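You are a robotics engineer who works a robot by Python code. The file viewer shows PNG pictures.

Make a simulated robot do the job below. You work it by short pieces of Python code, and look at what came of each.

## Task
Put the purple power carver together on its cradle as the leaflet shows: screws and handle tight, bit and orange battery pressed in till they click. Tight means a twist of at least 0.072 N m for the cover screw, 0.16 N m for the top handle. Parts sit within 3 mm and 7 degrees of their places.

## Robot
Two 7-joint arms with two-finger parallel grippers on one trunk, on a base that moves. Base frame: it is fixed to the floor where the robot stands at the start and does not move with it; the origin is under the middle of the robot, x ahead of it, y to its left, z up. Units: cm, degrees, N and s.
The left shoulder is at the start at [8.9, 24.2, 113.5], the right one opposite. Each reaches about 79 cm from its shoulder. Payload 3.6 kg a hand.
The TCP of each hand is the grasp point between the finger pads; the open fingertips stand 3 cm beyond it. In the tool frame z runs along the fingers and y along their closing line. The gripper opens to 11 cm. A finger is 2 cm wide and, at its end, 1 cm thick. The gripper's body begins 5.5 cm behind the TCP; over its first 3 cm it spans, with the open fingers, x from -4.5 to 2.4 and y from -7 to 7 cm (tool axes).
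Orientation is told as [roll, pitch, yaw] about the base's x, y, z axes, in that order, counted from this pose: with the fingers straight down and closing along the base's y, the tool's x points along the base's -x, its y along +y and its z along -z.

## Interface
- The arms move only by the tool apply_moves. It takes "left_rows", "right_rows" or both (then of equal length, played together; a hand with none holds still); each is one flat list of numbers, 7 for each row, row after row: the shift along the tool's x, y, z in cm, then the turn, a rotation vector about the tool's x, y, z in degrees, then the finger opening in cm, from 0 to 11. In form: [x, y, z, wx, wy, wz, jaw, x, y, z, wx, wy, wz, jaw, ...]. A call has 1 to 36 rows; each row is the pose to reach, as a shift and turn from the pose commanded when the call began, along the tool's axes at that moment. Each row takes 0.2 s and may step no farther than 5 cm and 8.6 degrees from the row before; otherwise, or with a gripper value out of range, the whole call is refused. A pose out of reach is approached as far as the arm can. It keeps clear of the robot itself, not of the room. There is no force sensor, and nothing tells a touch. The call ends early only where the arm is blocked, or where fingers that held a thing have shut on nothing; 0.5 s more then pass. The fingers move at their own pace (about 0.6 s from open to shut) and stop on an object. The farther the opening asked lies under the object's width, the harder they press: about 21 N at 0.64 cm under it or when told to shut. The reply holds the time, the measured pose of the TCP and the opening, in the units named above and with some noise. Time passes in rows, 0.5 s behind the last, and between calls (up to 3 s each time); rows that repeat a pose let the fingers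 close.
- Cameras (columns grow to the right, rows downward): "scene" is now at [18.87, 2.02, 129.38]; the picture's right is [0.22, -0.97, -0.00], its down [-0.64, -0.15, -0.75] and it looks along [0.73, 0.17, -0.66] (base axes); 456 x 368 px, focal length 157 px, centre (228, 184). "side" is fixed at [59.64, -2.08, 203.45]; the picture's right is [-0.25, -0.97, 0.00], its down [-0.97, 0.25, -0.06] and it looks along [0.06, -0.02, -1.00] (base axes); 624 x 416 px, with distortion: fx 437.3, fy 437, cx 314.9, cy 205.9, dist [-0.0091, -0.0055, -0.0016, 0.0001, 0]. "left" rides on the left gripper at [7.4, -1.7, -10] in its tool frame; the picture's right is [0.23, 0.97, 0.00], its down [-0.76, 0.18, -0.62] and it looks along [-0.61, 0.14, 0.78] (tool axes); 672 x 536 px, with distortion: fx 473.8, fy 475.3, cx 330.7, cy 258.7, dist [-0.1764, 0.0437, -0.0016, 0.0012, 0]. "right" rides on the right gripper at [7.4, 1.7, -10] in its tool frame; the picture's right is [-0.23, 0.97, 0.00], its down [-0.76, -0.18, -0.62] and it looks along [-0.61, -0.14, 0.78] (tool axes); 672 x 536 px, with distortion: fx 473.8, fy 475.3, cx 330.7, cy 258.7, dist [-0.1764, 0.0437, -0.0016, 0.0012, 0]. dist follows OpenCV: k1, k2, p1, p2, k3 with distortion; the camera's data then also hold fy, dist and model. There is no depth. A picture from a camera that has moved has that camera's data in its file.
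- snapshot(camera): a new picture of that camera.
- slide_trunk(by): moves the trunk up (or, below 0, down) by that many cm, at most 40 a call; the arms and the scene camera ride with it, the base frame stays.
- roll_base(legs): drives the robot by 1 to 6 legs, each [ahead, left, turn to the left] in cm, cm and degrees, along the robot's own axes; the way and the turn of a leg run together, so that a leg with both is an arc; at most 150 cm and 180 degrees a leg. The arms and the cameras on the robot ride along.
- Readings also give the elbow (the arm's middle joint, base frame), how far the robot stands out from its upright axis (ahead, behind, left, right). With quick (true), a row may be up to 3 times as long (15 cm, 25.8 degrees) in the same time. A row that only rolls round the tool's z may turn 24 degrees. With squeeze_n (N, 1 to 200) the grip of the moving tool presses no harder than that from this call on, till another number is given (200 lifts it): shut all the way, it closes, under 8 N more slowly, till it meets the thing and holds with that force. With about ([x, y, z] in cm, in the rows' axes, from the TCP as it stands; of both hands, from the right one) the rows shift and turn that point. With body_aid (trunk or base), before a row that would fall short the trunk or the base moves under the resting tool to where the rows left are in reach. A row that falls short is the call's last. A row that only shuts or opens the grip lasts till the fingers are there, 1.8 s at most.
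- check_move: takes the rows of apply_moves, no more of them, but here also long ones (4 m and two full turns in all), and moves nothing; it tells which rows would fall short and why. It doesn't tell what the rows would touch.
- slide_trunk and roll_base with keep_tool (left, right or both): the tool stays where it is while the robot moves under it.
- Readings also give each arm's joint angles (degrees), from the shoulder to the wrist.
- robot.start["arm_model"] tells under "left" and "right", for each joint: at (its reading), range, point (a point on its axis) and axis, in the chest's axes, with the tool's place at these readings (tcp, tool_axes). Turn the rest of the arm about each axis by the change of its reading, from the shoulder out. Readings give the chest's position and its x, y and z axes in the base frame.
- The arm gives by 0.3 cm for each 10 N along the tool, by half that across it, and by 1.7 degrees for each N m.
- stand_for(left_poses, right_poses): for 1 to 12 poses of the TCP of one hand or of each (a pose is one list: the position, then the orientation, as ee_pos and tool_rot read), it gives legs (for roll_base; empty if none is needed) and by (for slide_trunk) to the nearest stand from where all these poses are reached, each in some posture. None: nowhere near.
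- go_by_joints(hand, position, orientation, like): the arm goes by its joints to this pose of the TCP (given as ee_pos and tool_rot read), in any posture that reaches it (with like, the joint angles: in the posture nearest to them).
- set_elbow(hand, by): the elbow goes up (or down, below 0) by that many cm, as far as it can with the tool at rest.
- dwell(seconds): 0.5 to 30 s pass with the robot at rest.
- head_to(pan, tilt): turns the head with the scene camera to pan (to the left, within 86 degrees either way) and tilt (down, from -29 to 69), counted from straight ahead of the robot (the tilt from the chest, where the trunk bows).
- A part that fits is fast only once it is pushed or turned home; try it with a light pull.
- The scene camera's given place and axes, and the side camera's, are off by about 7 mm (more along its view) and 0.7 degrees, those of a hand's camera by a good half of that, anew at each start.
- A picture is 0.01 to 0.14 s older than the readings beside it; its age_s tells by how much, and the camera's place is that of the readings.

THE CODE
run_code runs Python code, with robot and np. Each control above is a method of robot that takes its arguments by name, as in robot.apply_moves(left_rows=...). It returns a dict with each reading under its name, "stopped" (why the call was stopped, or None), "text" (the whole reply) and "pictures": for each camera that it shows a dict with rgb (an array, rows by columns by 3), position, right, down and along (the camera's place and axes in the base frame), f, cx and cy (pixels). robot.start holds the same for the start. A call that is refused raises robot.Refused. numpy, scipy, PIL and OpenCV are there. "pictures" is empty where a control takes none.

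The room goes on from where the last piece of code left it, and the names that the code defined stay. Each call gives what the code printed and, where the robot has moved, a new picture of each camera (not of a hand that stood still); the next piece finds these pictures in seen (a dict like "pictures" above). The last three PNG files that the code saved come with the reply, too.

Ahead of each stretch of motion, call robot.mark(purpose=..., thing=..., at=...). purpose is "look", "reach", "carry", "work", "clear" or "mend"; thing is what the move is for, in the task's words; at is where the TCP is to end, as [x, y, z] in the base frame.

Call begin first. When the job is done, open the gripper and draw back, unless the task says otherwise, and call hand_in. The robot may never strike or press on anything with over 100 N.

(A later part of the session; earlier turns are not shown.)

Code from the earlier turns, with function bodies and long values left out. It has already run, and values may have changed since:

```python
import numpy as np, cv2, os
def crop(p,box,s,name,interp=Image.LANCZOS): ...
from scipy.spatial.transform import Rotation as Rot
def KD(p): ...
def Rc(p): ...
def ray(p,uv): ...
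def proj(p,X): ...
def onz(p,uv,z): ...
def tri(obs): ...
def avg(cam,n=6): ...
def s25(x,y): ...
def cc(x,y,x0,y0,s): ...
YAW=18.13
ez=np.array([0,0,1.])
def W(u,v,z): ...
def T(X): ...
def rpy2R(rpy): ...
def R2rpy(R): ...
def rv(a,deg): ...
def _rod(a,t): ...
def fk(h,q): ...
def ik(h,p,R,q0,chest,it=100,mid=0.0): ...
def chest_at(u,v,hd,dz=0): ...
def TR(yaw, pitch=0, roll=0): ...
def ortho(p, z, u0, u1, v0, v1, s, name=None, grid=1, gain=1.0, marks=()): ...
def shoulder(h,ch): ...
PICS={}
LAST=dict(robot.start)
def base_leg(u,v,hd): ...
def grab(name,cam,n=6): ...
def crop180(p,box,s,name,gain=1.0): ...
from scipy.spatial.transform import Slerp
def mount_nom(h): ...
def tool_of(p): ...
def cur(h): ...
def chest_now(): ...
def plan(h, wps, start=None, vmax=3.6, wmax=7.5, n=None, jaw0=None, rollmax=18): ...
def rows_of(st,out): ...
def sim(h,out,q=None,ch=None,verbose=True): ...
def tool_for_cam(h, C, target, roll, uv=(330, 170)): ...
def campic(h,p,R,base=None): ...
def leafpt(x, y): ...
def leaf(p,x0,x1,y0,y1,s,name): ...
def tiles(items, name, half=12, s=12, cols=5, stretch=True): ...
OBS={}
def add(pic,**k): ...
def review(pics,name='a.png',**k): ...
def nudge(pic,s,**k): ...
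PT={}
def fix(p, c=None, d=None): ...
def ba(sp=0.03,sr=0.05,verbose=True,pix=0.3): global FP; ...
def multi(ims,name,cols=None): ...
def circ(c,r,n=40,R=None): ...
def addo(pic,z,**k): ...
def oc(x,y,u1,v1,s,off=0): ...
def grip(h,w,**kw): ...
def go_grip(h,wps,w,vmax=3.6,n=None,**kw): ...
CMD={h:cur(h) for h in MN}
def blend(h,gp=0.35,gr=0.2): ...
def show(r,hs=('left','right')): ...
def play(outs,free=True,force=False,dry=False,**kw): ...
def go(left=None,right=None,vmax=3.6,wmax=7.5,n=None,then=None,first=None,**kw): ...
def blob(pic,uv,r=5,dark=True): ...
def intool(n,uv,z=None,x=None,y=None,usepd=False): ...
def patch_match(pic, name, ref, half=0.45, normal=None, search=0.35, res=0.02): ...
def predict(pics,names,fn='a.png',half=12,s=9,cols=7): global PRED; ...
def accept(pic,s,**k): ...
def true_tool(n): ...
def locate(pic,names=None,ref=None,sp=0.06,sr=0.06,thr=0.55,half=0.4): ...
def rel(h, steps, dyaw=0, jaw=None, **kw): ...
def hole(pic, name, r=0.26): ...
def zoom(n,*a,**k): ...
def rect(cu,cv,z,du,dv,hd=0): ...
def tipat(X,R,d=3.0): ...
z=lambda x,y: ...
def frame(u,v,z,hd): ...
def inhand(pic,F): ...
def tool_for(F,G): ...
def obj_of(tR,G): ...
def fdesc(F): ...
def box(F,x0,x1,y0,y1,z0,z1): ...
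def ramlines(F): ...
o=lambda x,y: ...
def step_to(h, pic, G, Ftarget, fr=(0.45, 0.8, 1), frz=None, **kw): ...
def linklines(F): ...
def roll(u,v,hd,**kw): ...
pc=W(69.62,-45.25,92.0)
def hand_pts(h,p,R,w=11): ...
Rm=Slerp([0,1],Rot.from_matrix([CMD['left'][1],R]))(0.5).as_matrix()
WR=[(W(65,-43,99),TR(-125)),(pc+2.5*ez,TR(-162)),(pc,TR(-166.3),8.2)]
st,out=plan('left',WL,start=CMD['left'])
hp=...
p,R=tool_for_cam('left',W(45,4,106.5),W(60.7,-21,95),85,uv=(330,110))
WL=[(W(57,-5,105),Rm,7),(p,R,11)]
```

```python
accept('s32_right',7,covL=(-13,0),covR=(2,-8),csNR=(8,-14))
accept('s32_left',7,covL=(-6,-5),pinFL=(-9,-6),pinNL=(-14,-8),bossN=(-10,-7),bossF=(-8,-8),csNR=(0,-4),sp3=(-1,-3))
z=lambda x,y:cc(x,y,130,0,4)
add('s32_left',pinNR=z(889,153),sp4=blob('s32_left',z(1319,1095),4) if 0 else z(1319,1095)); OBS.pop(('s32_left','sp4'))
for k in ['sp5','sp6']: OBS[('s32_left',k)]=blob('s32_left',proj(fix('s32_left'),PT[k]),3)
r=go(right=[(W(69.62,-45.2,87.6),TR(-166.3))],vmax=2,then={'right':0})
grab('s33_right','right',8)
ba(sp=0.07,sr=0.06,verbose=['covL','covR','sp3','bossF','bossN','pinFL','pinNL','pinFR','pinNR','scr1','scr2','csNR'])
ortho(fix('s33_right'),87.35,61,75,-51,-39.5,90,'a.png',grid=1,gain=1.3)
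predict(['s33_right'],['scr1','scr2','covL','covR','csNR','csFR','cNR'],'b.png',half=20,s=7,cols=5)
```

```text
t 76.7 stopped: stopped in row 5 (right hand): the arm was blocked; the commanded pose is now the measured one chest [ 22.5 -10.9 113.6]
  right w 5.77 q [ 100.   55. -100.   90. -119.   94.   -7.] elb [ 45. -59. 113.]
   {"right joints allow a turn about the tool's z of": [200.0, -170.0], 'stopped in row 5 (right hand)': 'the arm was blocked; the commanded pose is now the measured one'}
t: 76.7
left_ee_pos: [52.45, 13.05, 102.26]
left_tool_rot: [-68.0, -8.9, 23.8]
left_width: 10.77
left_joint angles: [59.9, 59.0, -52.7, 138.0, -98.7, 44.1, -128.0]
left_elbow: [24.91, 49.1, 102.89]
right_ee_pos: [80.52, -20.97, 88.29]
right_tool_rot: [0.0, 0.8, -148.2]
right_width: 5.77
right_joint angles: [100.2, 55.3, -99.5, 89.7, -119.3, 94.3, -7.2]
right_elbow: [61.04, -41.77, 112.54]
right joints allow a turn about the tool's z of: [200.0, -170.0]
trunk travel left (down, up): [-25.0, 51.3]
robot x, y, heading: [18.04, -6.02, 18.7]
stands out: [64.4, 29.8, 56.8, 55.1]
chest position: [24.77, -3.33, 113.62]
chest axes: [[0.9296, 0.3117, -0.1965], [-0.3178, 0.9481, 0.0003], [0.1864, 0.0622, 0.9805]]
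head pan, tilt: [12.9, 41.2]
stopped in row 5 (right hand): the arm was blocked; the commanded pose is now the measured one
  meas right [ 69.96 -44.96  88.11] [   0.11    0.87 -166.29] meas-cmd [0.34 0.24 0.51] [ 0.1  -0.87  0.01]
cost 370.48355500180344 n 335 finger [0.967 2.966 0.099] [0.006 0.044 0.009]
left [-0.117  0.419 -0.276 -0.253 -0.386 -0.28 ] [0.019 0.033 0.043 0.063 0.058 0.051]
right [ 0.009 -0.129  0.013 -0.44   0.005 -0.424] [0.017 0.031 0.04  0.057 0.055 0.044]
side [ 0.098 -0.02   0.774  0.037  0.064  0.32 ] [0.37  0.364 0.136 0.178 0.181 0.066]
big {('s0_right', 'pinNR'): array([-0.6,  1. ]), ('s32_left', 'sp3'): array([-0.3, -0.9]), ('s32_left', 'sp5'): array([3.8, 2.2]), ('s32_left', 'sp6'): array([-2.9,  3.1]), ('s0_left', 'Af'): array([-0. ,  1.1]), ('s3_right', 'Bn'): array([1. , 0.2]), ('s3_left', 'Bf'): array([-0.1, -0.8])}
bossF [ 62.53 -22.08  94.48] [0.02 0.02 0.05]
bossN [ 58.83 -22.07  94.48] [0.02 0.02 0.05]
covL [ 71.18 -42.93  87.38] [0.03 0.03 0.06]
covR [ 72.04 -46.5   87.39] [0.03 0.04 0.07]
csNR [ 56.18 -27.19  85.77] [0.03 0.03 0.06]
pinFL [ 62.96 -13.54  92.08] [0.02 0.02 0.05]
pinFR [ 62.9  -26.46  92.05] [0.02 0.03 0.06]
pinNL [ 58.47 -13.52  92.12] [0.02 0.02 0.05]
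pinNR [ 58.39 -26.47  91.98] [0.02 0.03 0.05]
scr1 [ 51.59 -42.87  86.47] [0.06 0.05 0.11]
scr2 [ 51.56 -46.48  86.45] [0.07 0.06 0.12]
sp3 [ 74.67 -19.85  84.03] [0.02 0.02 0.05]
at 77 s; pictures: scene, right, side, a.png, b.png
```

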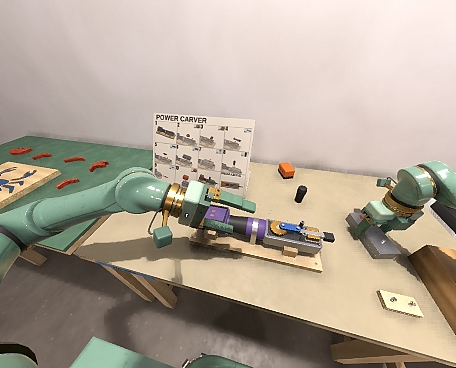

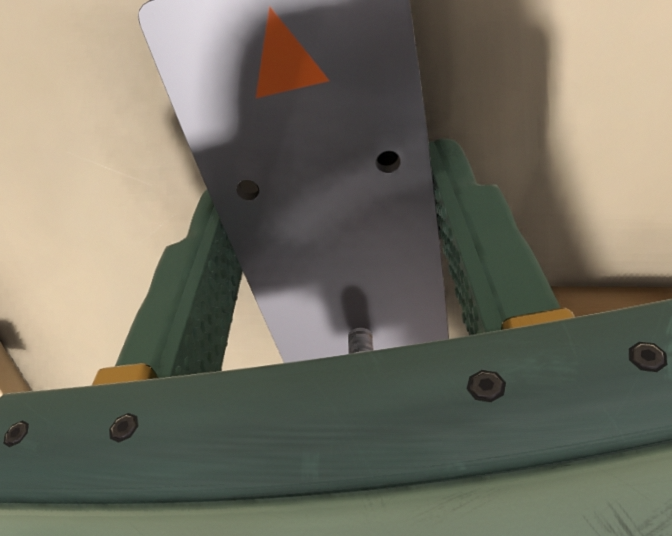

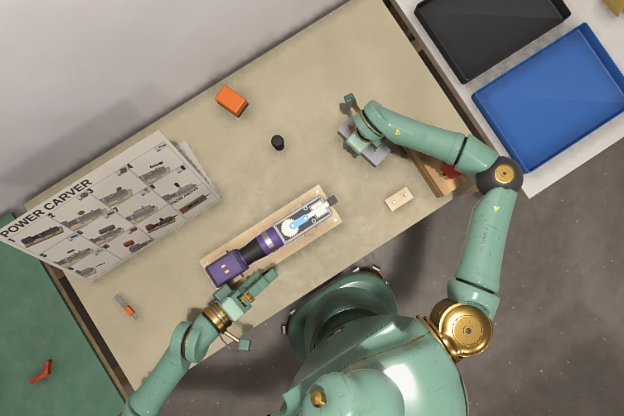

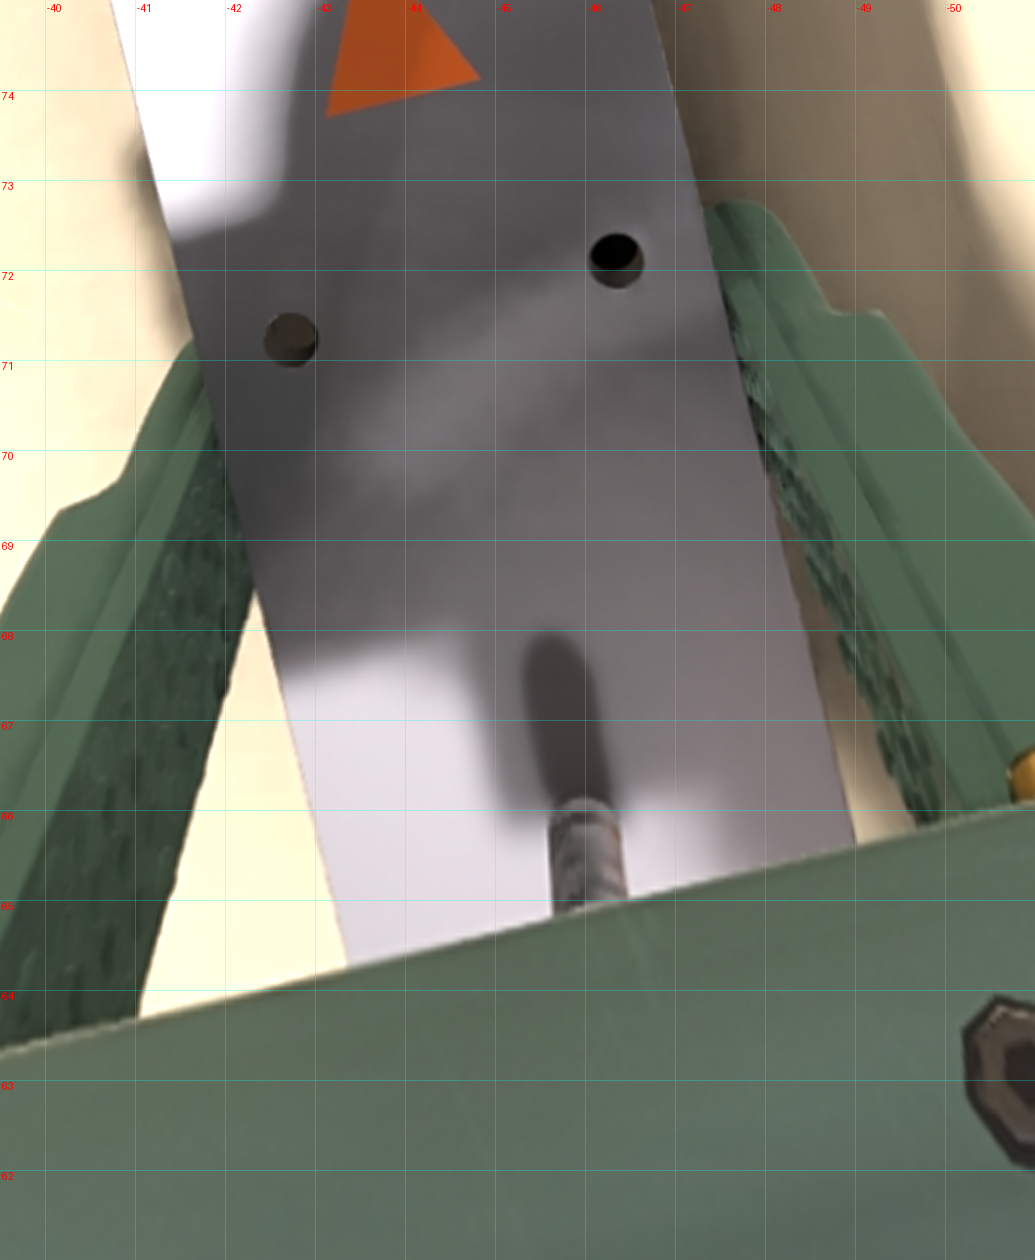

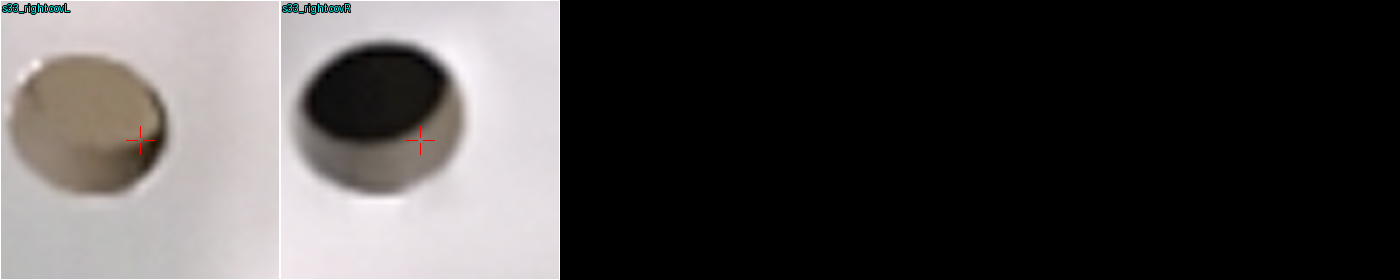

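```python
for k in ['sp5','sp6']: OBS.pop(('s32_left',k))
robot.mark(purpose='look',thing='screwdrivers',at=list(CMD['right'][0]))
r=robot.head_to(pan=-38,tilt=41); show(r)
grab('s33_scene','scene',10);grab('s33_side','side',6);grab('s33_left','left',4)
zoom('s33_scene',(190,80,420,260),7,'a.png',gamma=.75)
multi([zoom(n,(380,100,520,220),5.5,None) for n in ['s0_side','s33_side']],'b.png')
p,R=cur('right');print(T(p),R2rpy(rv(ez,-YAW)@R))
```

```text
t 78.4 stopped: None chest [ 22.5 -10.8 113.6]
  left w 10.77 q [  60.   59.  -53.  138.  -99.   44. -128.] elb [ 39.  39. 103.]
  right w 5.77 q [  99.   56.  -98.   90. -120.   95.   -8.] elb [ 45. -59. 112.]
[ 70.005 -44.964  88.095] [   0.062    0.894 -166.267]
at 78 s; pictures: scene, side, a.png, b.png
```

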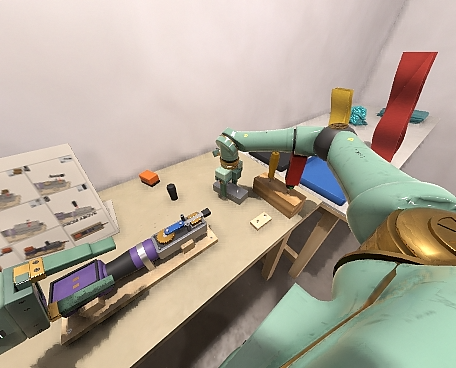

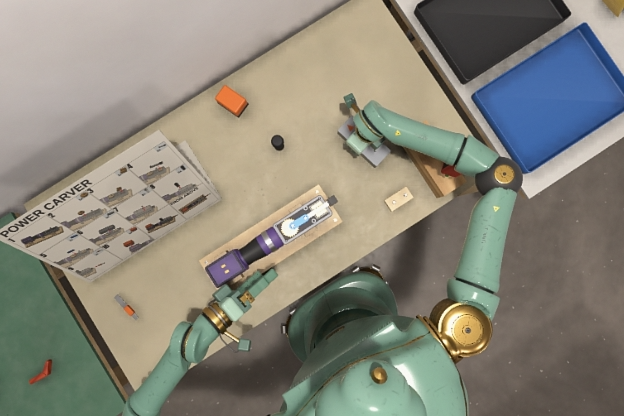

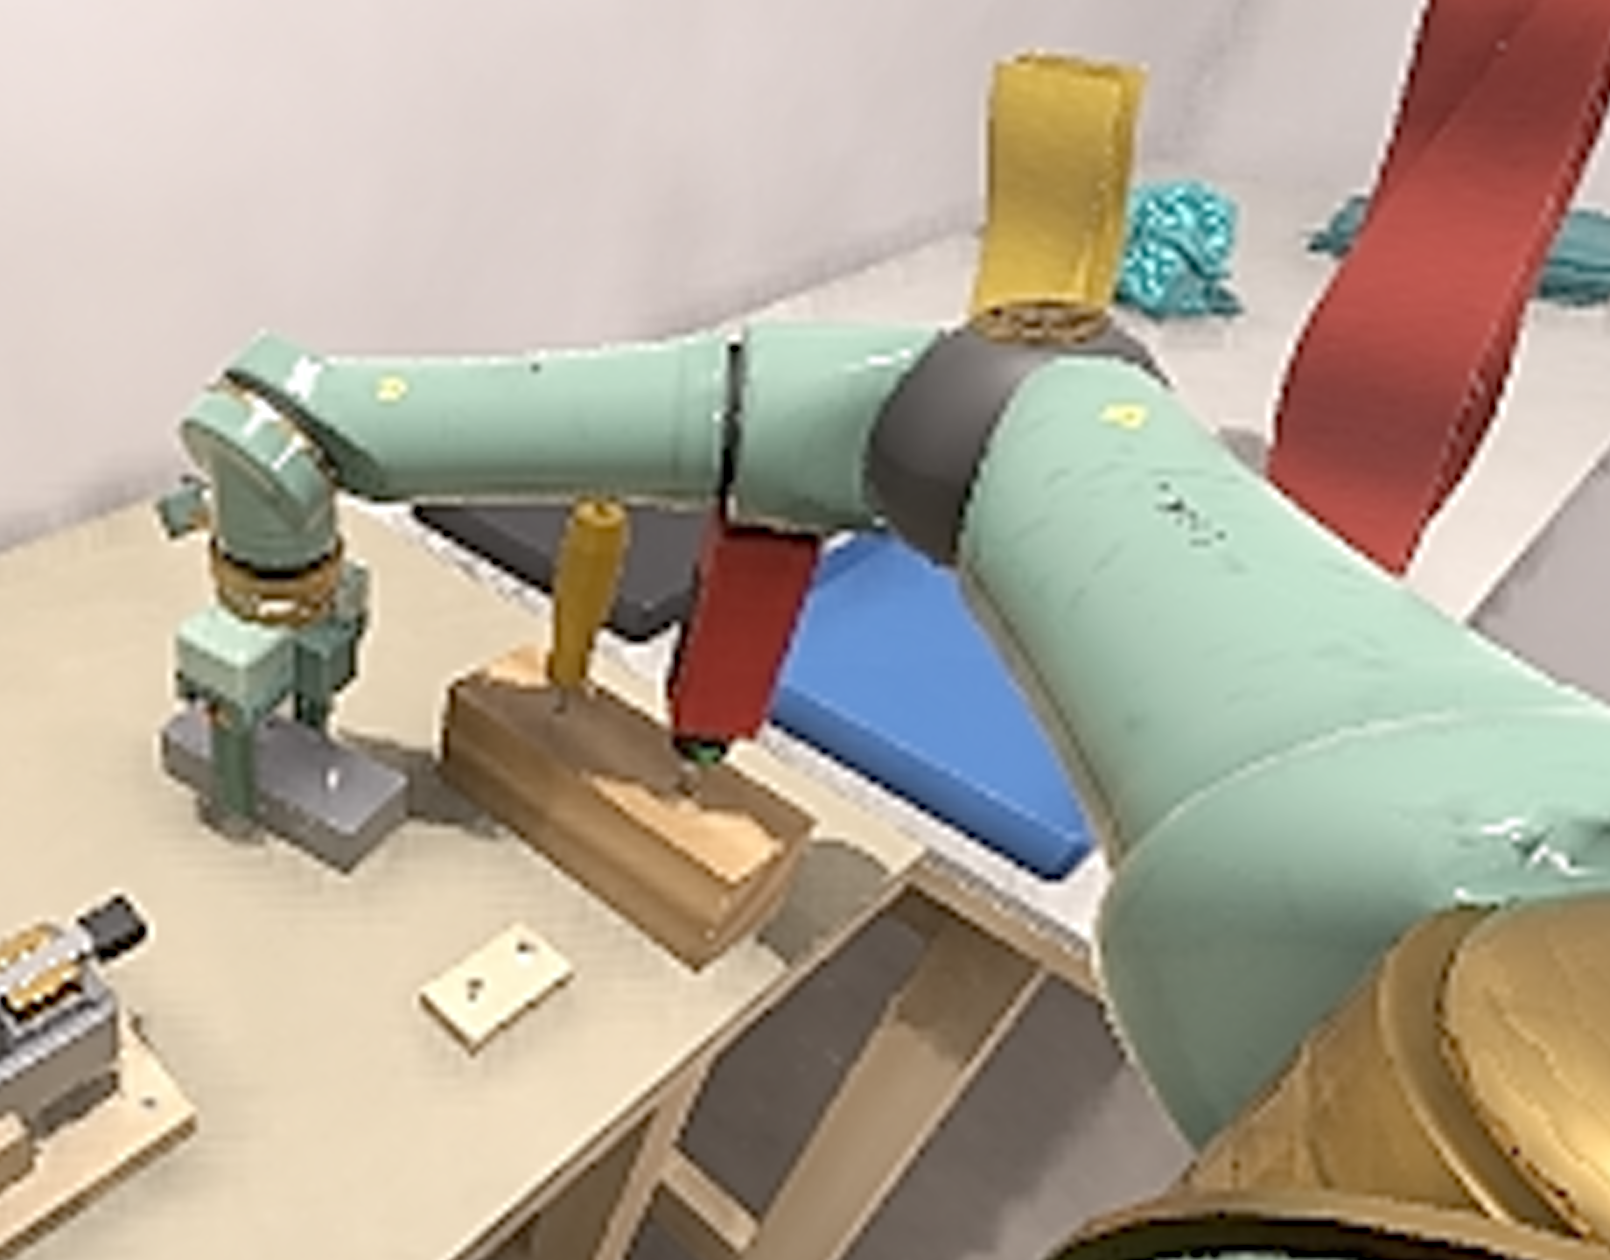

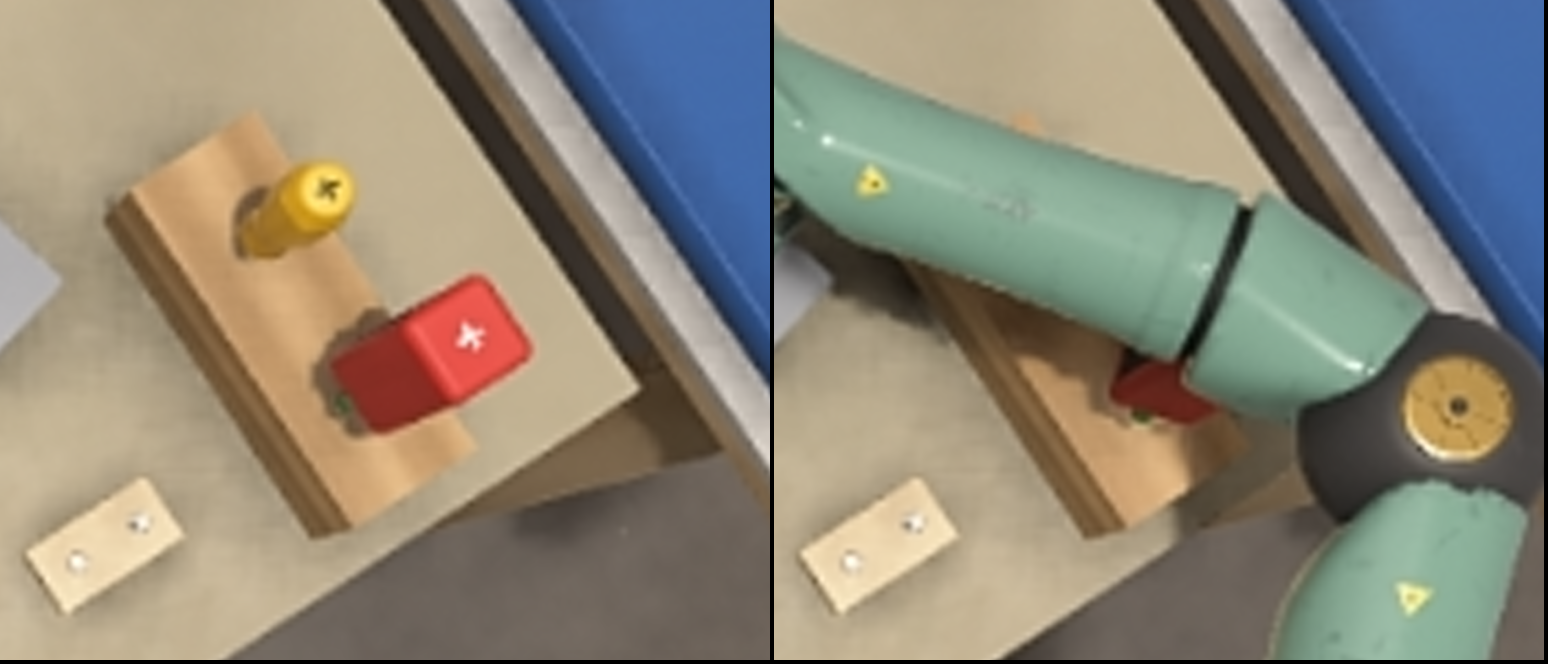

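```python
robot.mark(purpose='mend',thing='forearm off the red screwdriver',at=list(CMD['right'][0]))
r=robot.set_elbow(hand='right',by=8); show(r); blend('right',.5,.5)
grab('s34_scene','scene',10);grab('s34_side','side',6);grab('s34_left','left',6);grab('s34_right','right',8)
zoom('s34_scene',(190,80,420,260),7,'a.png',gamma=.75)
ba(sp=0.07,sr=0.06,verbose=['covL','covR','sp3','bossF','bossN','pinFL','pinNL','pinFR','pinNR'])
ortho(fix('s34_right'),87.37,62,78,-51,-39.5,80,'b.png',grid=1,gain=1.2)
```

```text
t 79.7 stopped: None chest [ 22.4 -10.8 113.9]
  left w 10.77 q [  60.   59.  -53.  138.  -99.   44. -128.] elb [ 38.  39. 102.]
  right w 5.77 q [ 122.   48. -134.   90.  -95.   73.   -1.] elb [ 46. -57. 120.]
  meas right [ 69.88 -45.04  88.03] [  -0.04    1.07 -166.17] meas-cmd [-0.09 -0.08 -0.08] [ 0.19 -0.16  0.12]
cost 223.07685821921825 n 331 finger [0.966 2.977 0.098] [0.006 0.043 0.009]
left [-0.115  0.423 -0.256 -0.208 -0.383 -0.321] [0.019 0.032 0.043 0.062 0.058 0.05 ]
right [ 0.001 -0.135  0.018 -0.441  0.032 -0.418] [0.017 0.03  0.04  0.057 0.055 0.044]
side [0.122 0.039 0.791 0.065 0.053 0.307] [0.37  0.364 0.136 0.178 0.181 0.066]
big {('s0_right', 'pinNR'): array([-0.6,  1. ]), ('s0_left', 'Af'): array([-0.1,  1. ]), ('s3_right', 'Bn'): array([1. , 0.3])}
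bossF [ 62.53 -22.08  94.48] [0.02 0.02 0.05]
bossN [ 58.82 -22.07  94.47] [0.02 0.02 0.05]
covL [ 71.18 -42.93  87.38] [0.03 0.03 0.06]
covR [ 72.04 -46.49  87.38] [0.03 0.04 0.07]
pinFL [ 62.95 -13.53  92.08] [0.02 0.02 0.05]
pinFR [ 62.9  -26.46  92.05] [0.02 0.03 0.06]
pinNL [ 58.47 -13.52  92.11] [0.02 0.02 0.05]
pinNR [ 58.39 -26.47  91.97] [0.02 0.03 0.05]
sp3 [ 74.67 -19.85  84.03] [0.02 0.02 0.05]
at 80 s; pictures: scene, side, a.png, b.png
```

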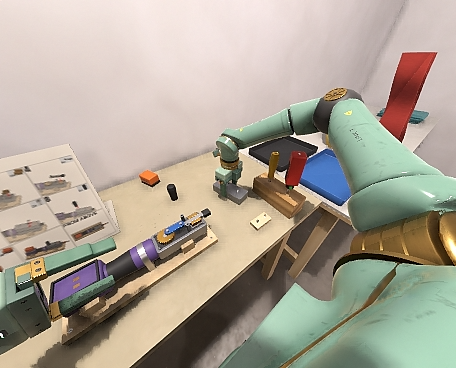

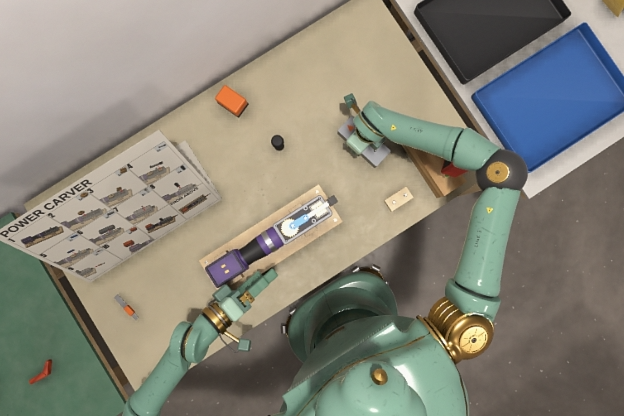

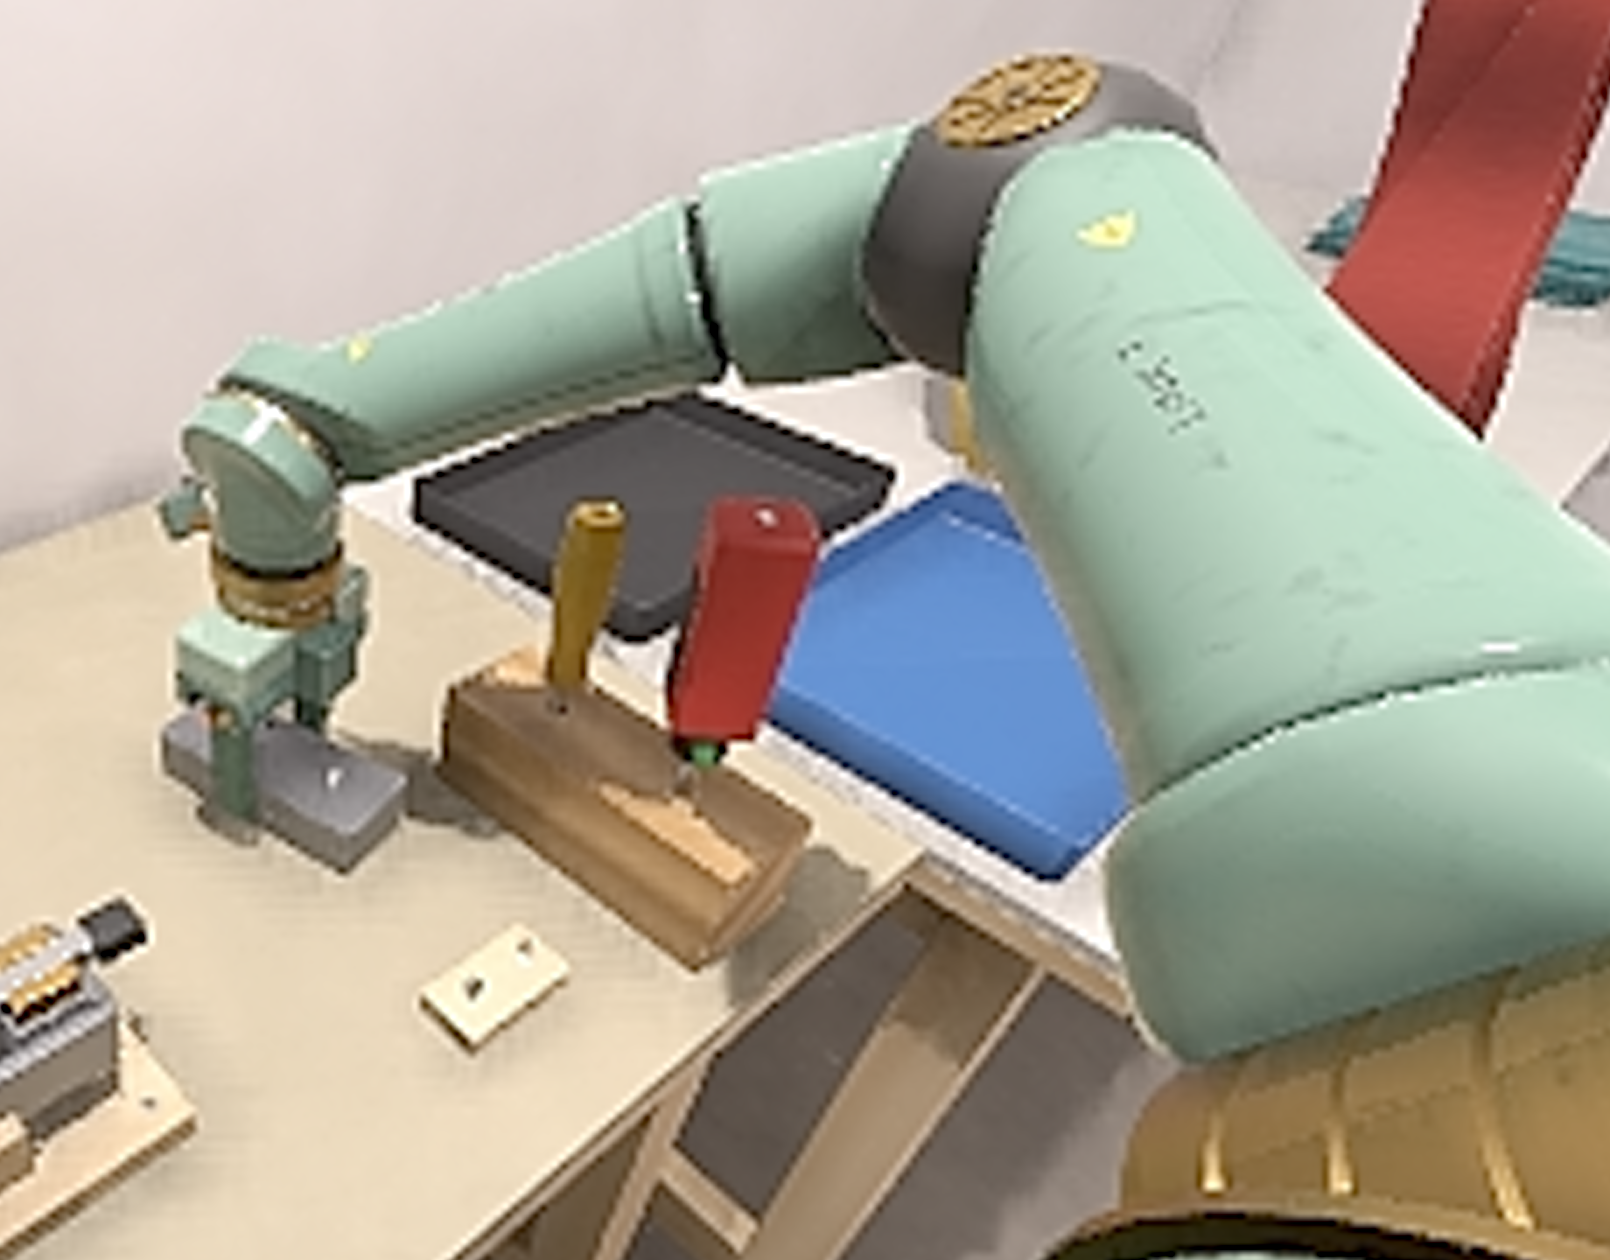

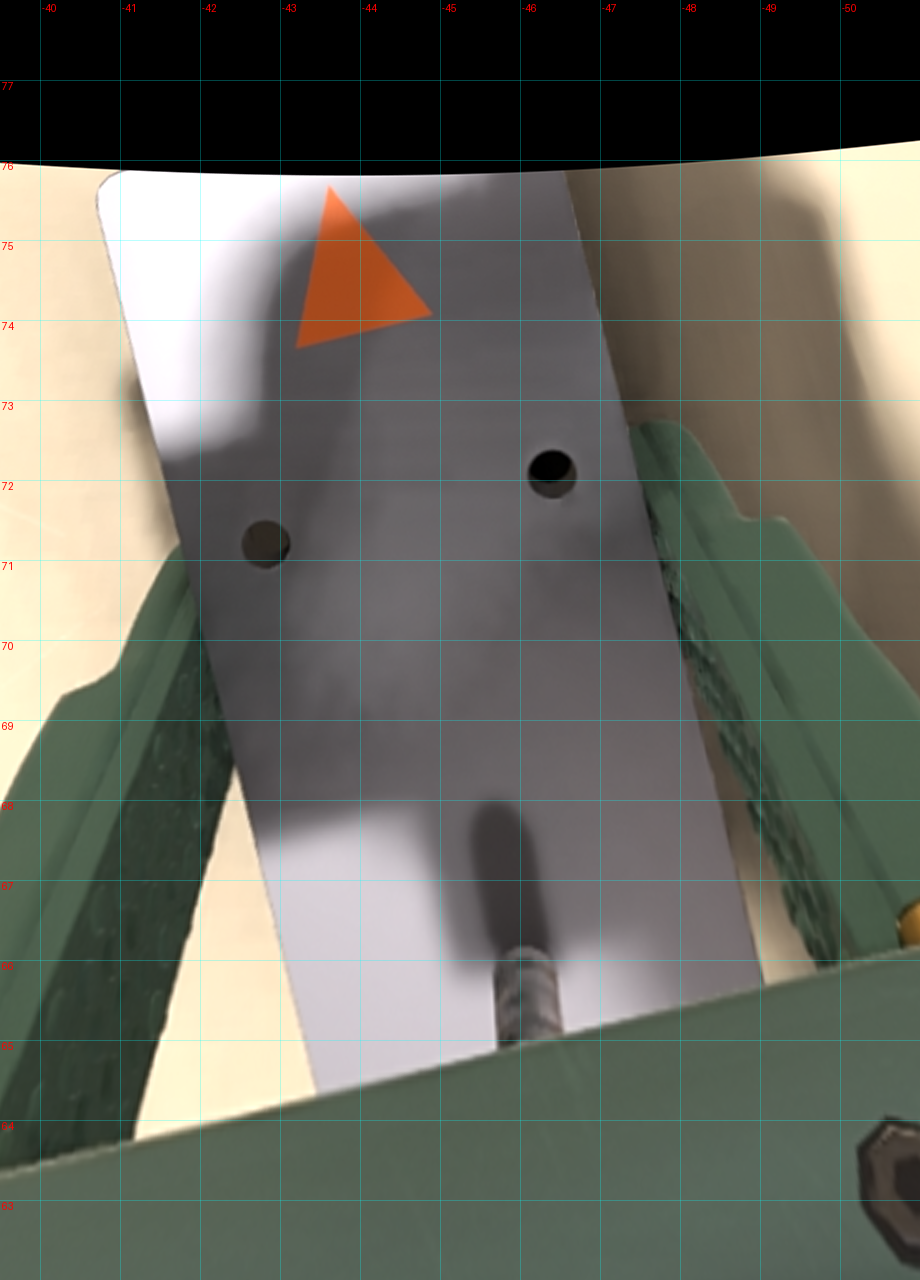

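```python
print('yellow top',T(tri([(fix('s0_side'),cc(327,188,380,100,5.5)),(PICS['s34_scene'],cc(599,511,190,80,7))])[0]))
print('red top',T(tri([(fix('s0_side'),cc(470,336,380,100,5.5)),(PICS['s34_scene'],cc(766,517,190,80,7))])[0]))
OBST={'red':(W(51.2,-59.3,92),W(51.2,-59.3,104),3.3),'yellow':(W(60.5,-59,92),W(60.5,-59,101),1.6)}
def clear(h,q,ch):
    _,_,pt_,_=fk(h,q); P_=pt_@ch[1].T+ch[0]; s=np.linspace(0,1,15)[:,None]
    A=np.vstack([P_[1]+s*(P_[3]-P_[1]),P_[3]+s*(P_[5]-P_[3])]); out={}
    for k,(a,b,r_) in OBST.items():
        B=a+s*(b-a); out[k]=np.linalg.norm(A[:,None]-B[None],axis=2).min()-r_-6
    return out
def sim(h,out,q=None,ch=None,verbose=True):
    q=np.array(LAST[h+'_joint angles'] if q is None else q); ch=ch or chest_now(); em=0; zs=[]; cl={k:99 for k in OBST}
    for p,R,j in out:
        q,e,el=ik(h,p,R,q,ch); em=max(em,e); zs.append(el[2])
        for k,v in clear(h,q,ch).items(): cl[k]=round(float(min(cl[k],v)),1)
    if verbose: print('  sim',h,np.round(q),'err',round(em,2),'elbow',T(el).round(0),'min elbow z',round(min(zs)),'clear',cl)
    return q,em
print('at the touch',clear('right',PICS['s33_right']['read']['right_joint angles'],chest_now()))
G_cov=inhand('s34_right',frame(71.637,-44.61,87.37,13.8))
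Fc=frame(60.677,-22.075,94.8,-90.28); pt,Rt=tool_for(Fc,G_cov); print(T(pt))
p,R=CMD['right']
WR=[(p+W(-.3,.8,6),rv(ez,-3)@R),(W(66,-36,100.5),rv(ez,-48)@R),(pt+W(.3,-1.5,5.5),rv(ez,3)@Rt),(pt+3.8*ez,Rt)]
go(right=WR,vmax=2.4,wmax=6,dry=True)
```

```text
yellow top [ 59.749 -57.146 102.94 ]
red top [ 51.639 -57.286 106.285]
at the touch {'red': np.float64(-0.9153617185995762), 'yellow': np.float64(4.3660063584623785)}
[ 60.69  -20.264  95.455]
22 rows; every row is in reach
  sim right [ 132.   25. -117.  109.  -92.   84.  140.] err 0.01 elbow [ 51. -46. 127.] min elbow z 120 clear {'red': 4.5, 'yellow': 7.3}
at 80 s; pictures: scene, side
```

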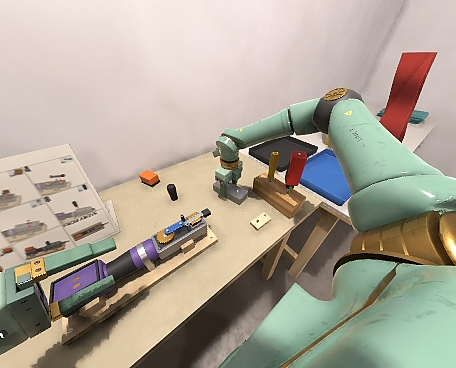

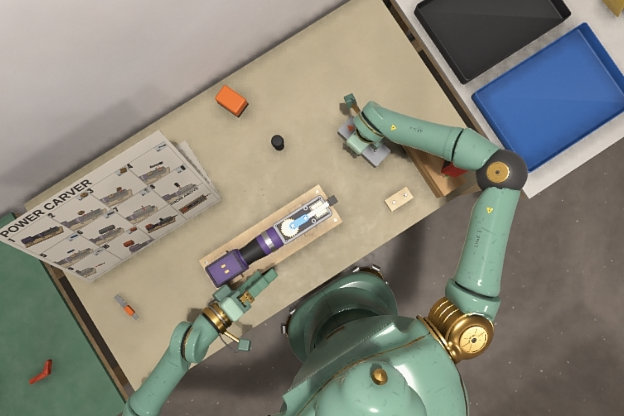

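```python
OBST={'red':(W(51.3,-57.8,92),W(51.3,-57.8,104.5),3.3),'yellow':(W(60,-57.6,92),W(60,-57.6,102),1.6)}
robot.mark(purpose='carry',thing='cover',at=list(pt))
r=go(right=WR,vmax=2.4,wmax=6)
for c in ['left','right','side']: grab('s35_'+c,c,8)
predict(['s35_right','s35_left'],['sp1','sp2','sp3','sp4','sp5','sp6','pinNL','pinNR','csNR','bossN'],'b.png',half=15,s=7,cols=7)
def covlines(F): return box(F,-9.18,5.02,-2.9,2.9,-3.35,0)+[circ(F[0]+F[1]@[0,y,0],.3,R=F[1]) for y in(-1.85,1.85)]
F=obj_of(true_tool('s35_right'),G_cov)
def leftview(n,name,box_=(230,0,500,260),s=4.6,**k): zoom(n,box_,s,None,**k).rotate(-90,expand=True).save(name)
leftview('s35_left','a.png',lines=covlines(F))
zoom('s35_right',(100,0,500,380),3,'c.png',lines=covlines(F)[1:2]+covlines(F)[-2:],gamma=.8)
```

```text
t 84.4 stopped: None chest [ 22.5 -10.8 113.7]
  right w 5.77 q [ 122.   28. -105.  109. -104.   97.  138.] elb [ 52. -47. 123.]
   {"right joints allow a turn about the tool's z of": [60.0, -310.0]}
  meas right [ 60.81 -20.2   99.24] [ 0.    1.17 90.01] meas-cmd [ 0.12  0.07 -0.01] [-0.1   0.05  0.26]
at 84 s; pictures: scene, right, side, b.png, a.png, c.png
```

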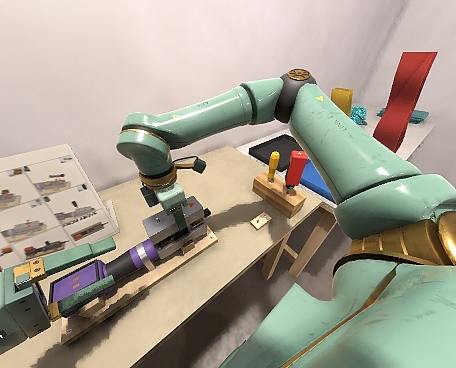

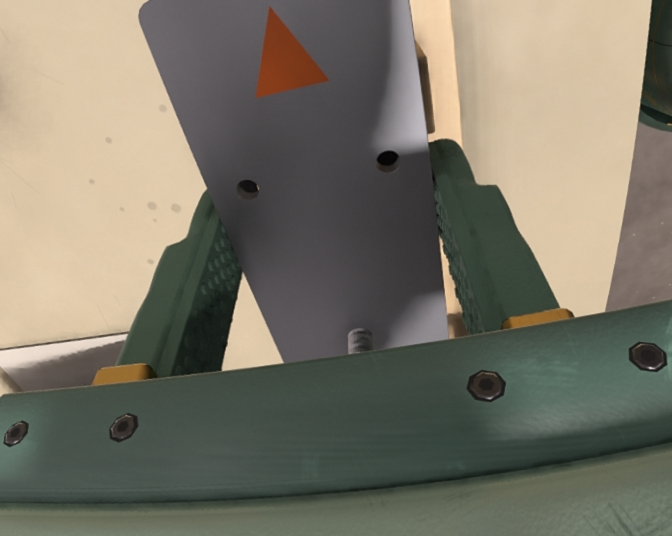

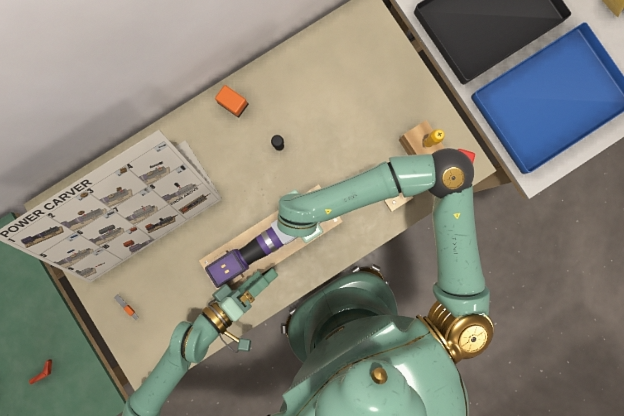

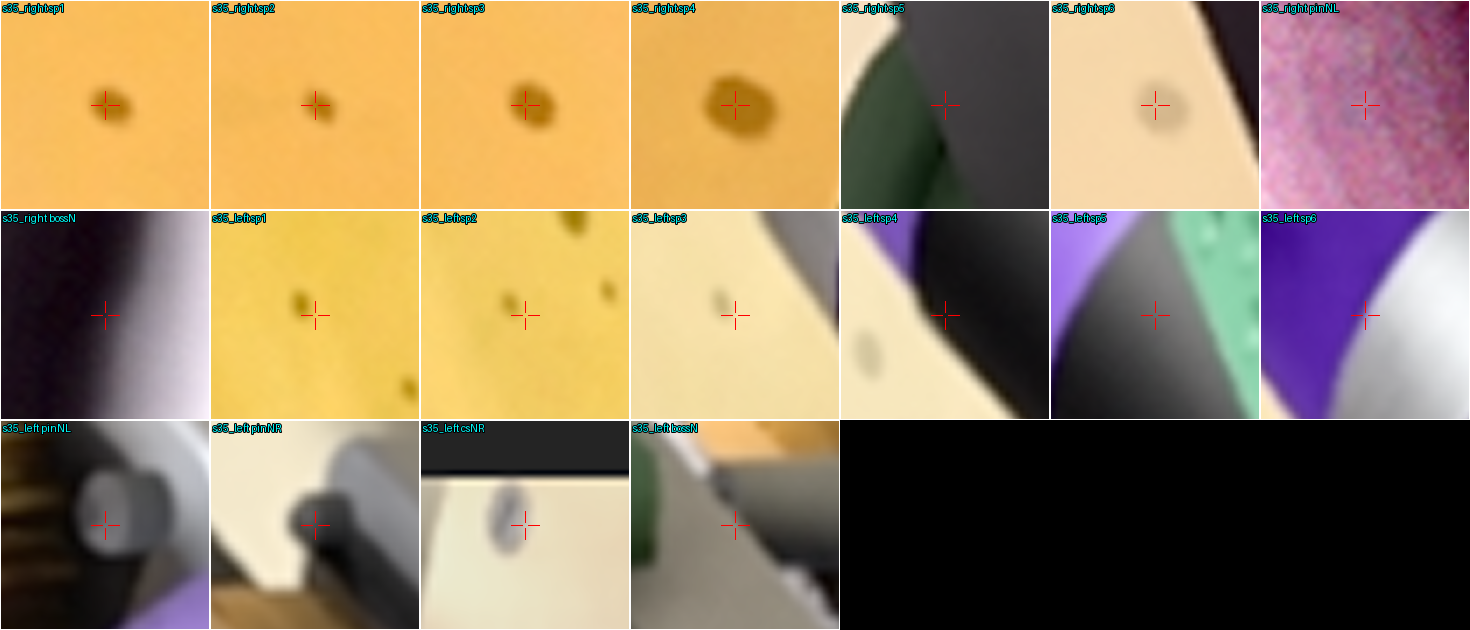

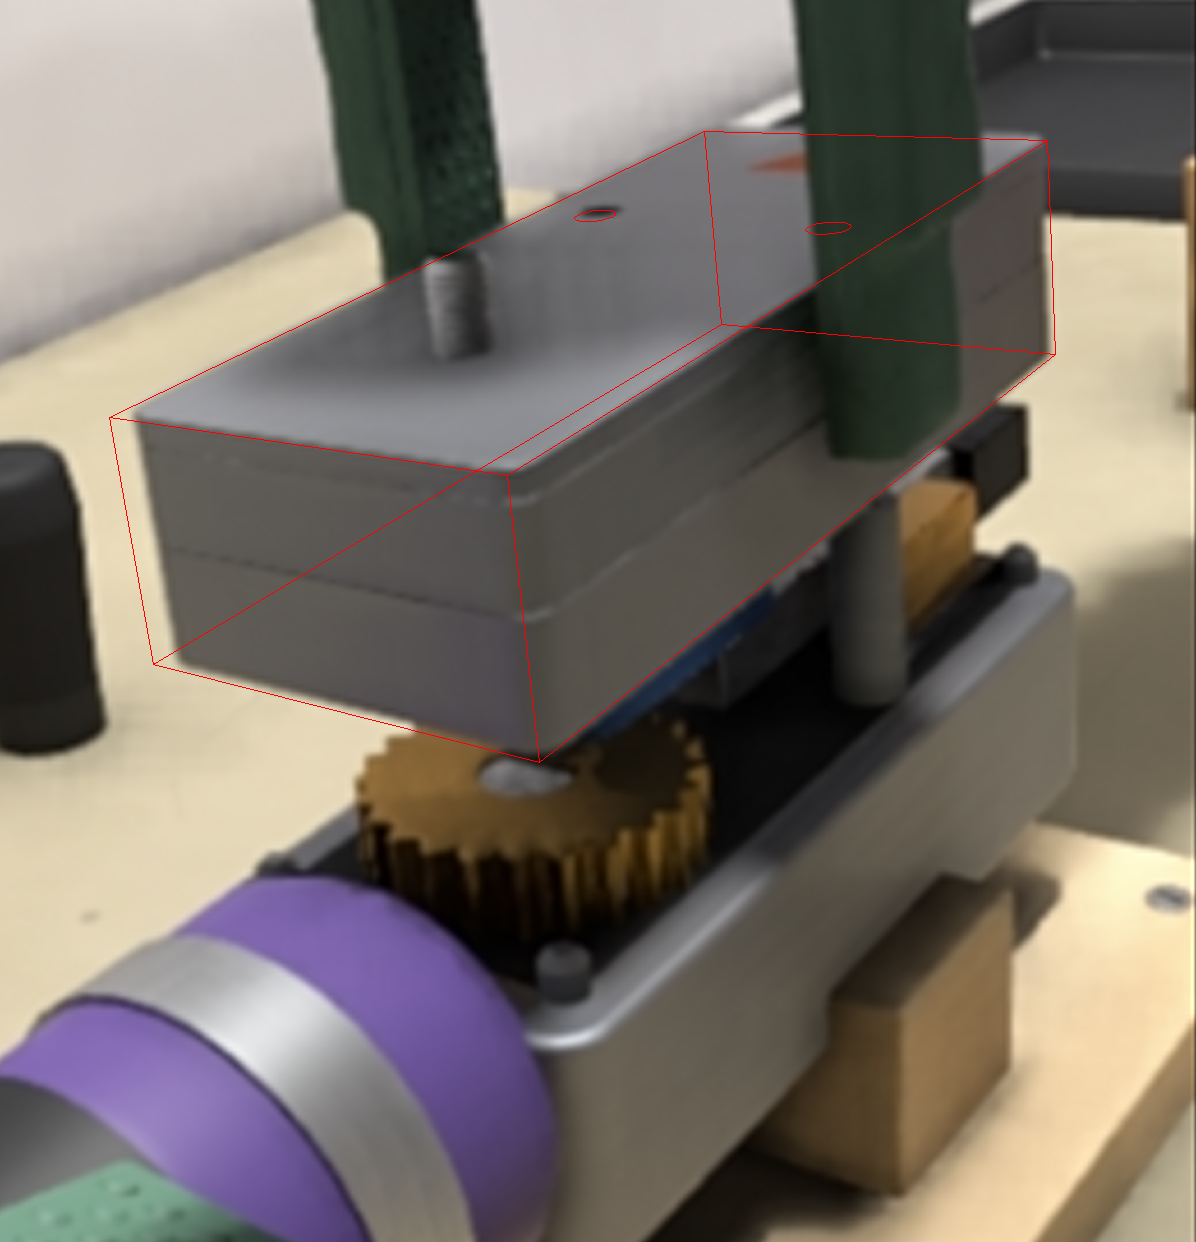

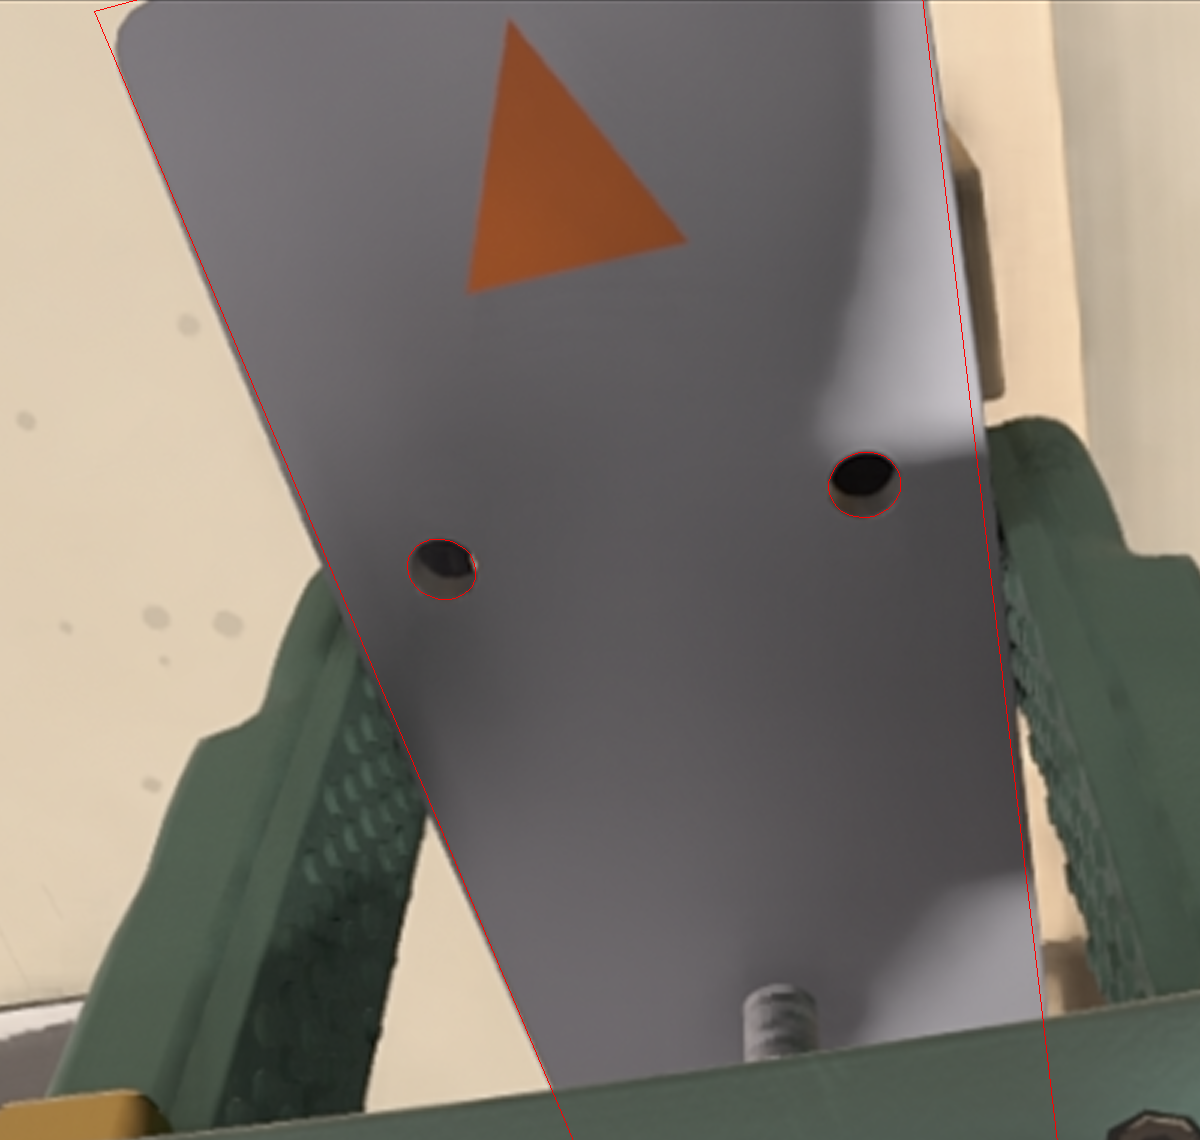

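```python
accept('s35_right',7,sp1=(6,2),sp2=(4,2),sp3=(8,1),sp4=(5,2),sp6=(8,2))
accept('s35_left',7,sp1=(-14,-10),sp2=(-15,-11),sp3=(-14,-11),csNR=(-16,-8),pinNL=(-15,-12))
locate('s35_left'); F=obj_of(locate('s35_right'),G_cov); print(fdesc(F))
r=step_to('right','s35_right',G_cov,frame(60.677,-22.09,96.0,-90.28),fr=(.6,1,1,1),frz=(.25,.6,.88,1))
for c in ['left','right']: grab('s36_'+c,c,8)
def spots_in(pic,ks):
    q=fix(pic)
    for k in ks:
        X=PT['sp'+k]; r_=(0.3 if k in '45' else 0.2)*474/((X-q['position'])@q['along']); OBS[(pic,'sp'+k)]=blob(pic,proj(q,X),max(r_*1.2,2.2))
spots_in('s36_right','1234');spots_in('s36_left','123')
locate('s36_left'); F=obj_of(locate('s36_right'),G_cov); print(fdesc(F))
def rrect(F,x0,x1,y0,y1,z,r_):
    P_=[]
    for cx,cy,a0 in [(x1-r_,y1-r_,0),(x0+r_,y1-r_,90),(x0+r_,y0+r_,180),(x1-r_,y0+r_,270)]:
        P_+=[[cx+r_*np.cos(a),cy+r_*np.sin(a),z] for a in np.radians(a0+np.linspace(0,90,7))]
    P_.append(P_[0]); P_=np.array(P_); P_=np.vstack([np.linspace(a,b,8) for a,b in zip(P_[:-1],P_[1:])]); return F[0]+P_@F[1].T
def covlines(F): return [rrect(F,-9.18,5.02,-2.9,2.9,z,.45) for z in (-3.35,0)]+[circ(F[0]+F[1]@[0,y,0],.3,R=F[1]) for y in(-1.85,1.85)]
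leftview('s36_left','a.png',box_=(270,0,500,240),s=6,lines=covlines(F),gamma=.7,pts=[PT[k] for k in ['pinNL','pinNR','csNR','pinFL']])
zoom('s36_right',(220,130,420,220),7,'c.png',gamma=.7,lines=[(circ(PT[k],.26),1) for k in ['bossN','bossF']])
```

```text
located s35_left [ 53.913  -3.811 102.227] [-68.    -8.78   5.71] res {'sp1': 0.1, 'sp2': 0.2, 'sp3': 0.2, 'csNR': 0.2, 'pinNL': 0.3}
  located s35_right [ 60.853 -20.227  99.244] [-0.01  1.19 90.02] res {'sp1': 0.1, 'sp2': 0.3, 'sp3': 0.3, 'sp4': 0.1, 'sp6': 0.2}
(array([ 60.848, -22.039,  98.592]), array([ -0.03,  -0.12, -90.01]))
  step [-0.16 -0.05 -2.59] [ 0.12 -0.03 -0.27]
t 85.6 stopped: None chest [ 22.5 -10.8 113.7]
  right w 5.77 q [ 119.   28. -106.  110. -107.   95.  141.] elb [ 52. -47. 121.]
   {"right joints allow a turn about the tool's z of": [30.0, -310.0]}
  meas right [ 60.56 -20.43  96.7 ] [-0.03  1.19 89.51] meas-cmd [-0.01 -0.13  0.04] [-0.21  0.04 -0.03]
  located s36_left [ 53.919  -3.799 102.181] [-68.06  -8.82   5.71] res {'sp1': 0.0, 'sp2': 0.2, 'sp3': 0.1}
  located s36_right [ 60.552 -20.381  96.749] [-0.03  1.17 89.52] res {'sp1': 0.2, 'sp2': 0.2, 'sp3': 0.3, 'sp4': 0.4}
(array([ 60.531, -22.194,  96.096]), array([ -0.01,  -0.1 , -90.52]))
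at 86 s; pictures: scene, right, side, a.png, c.png
```

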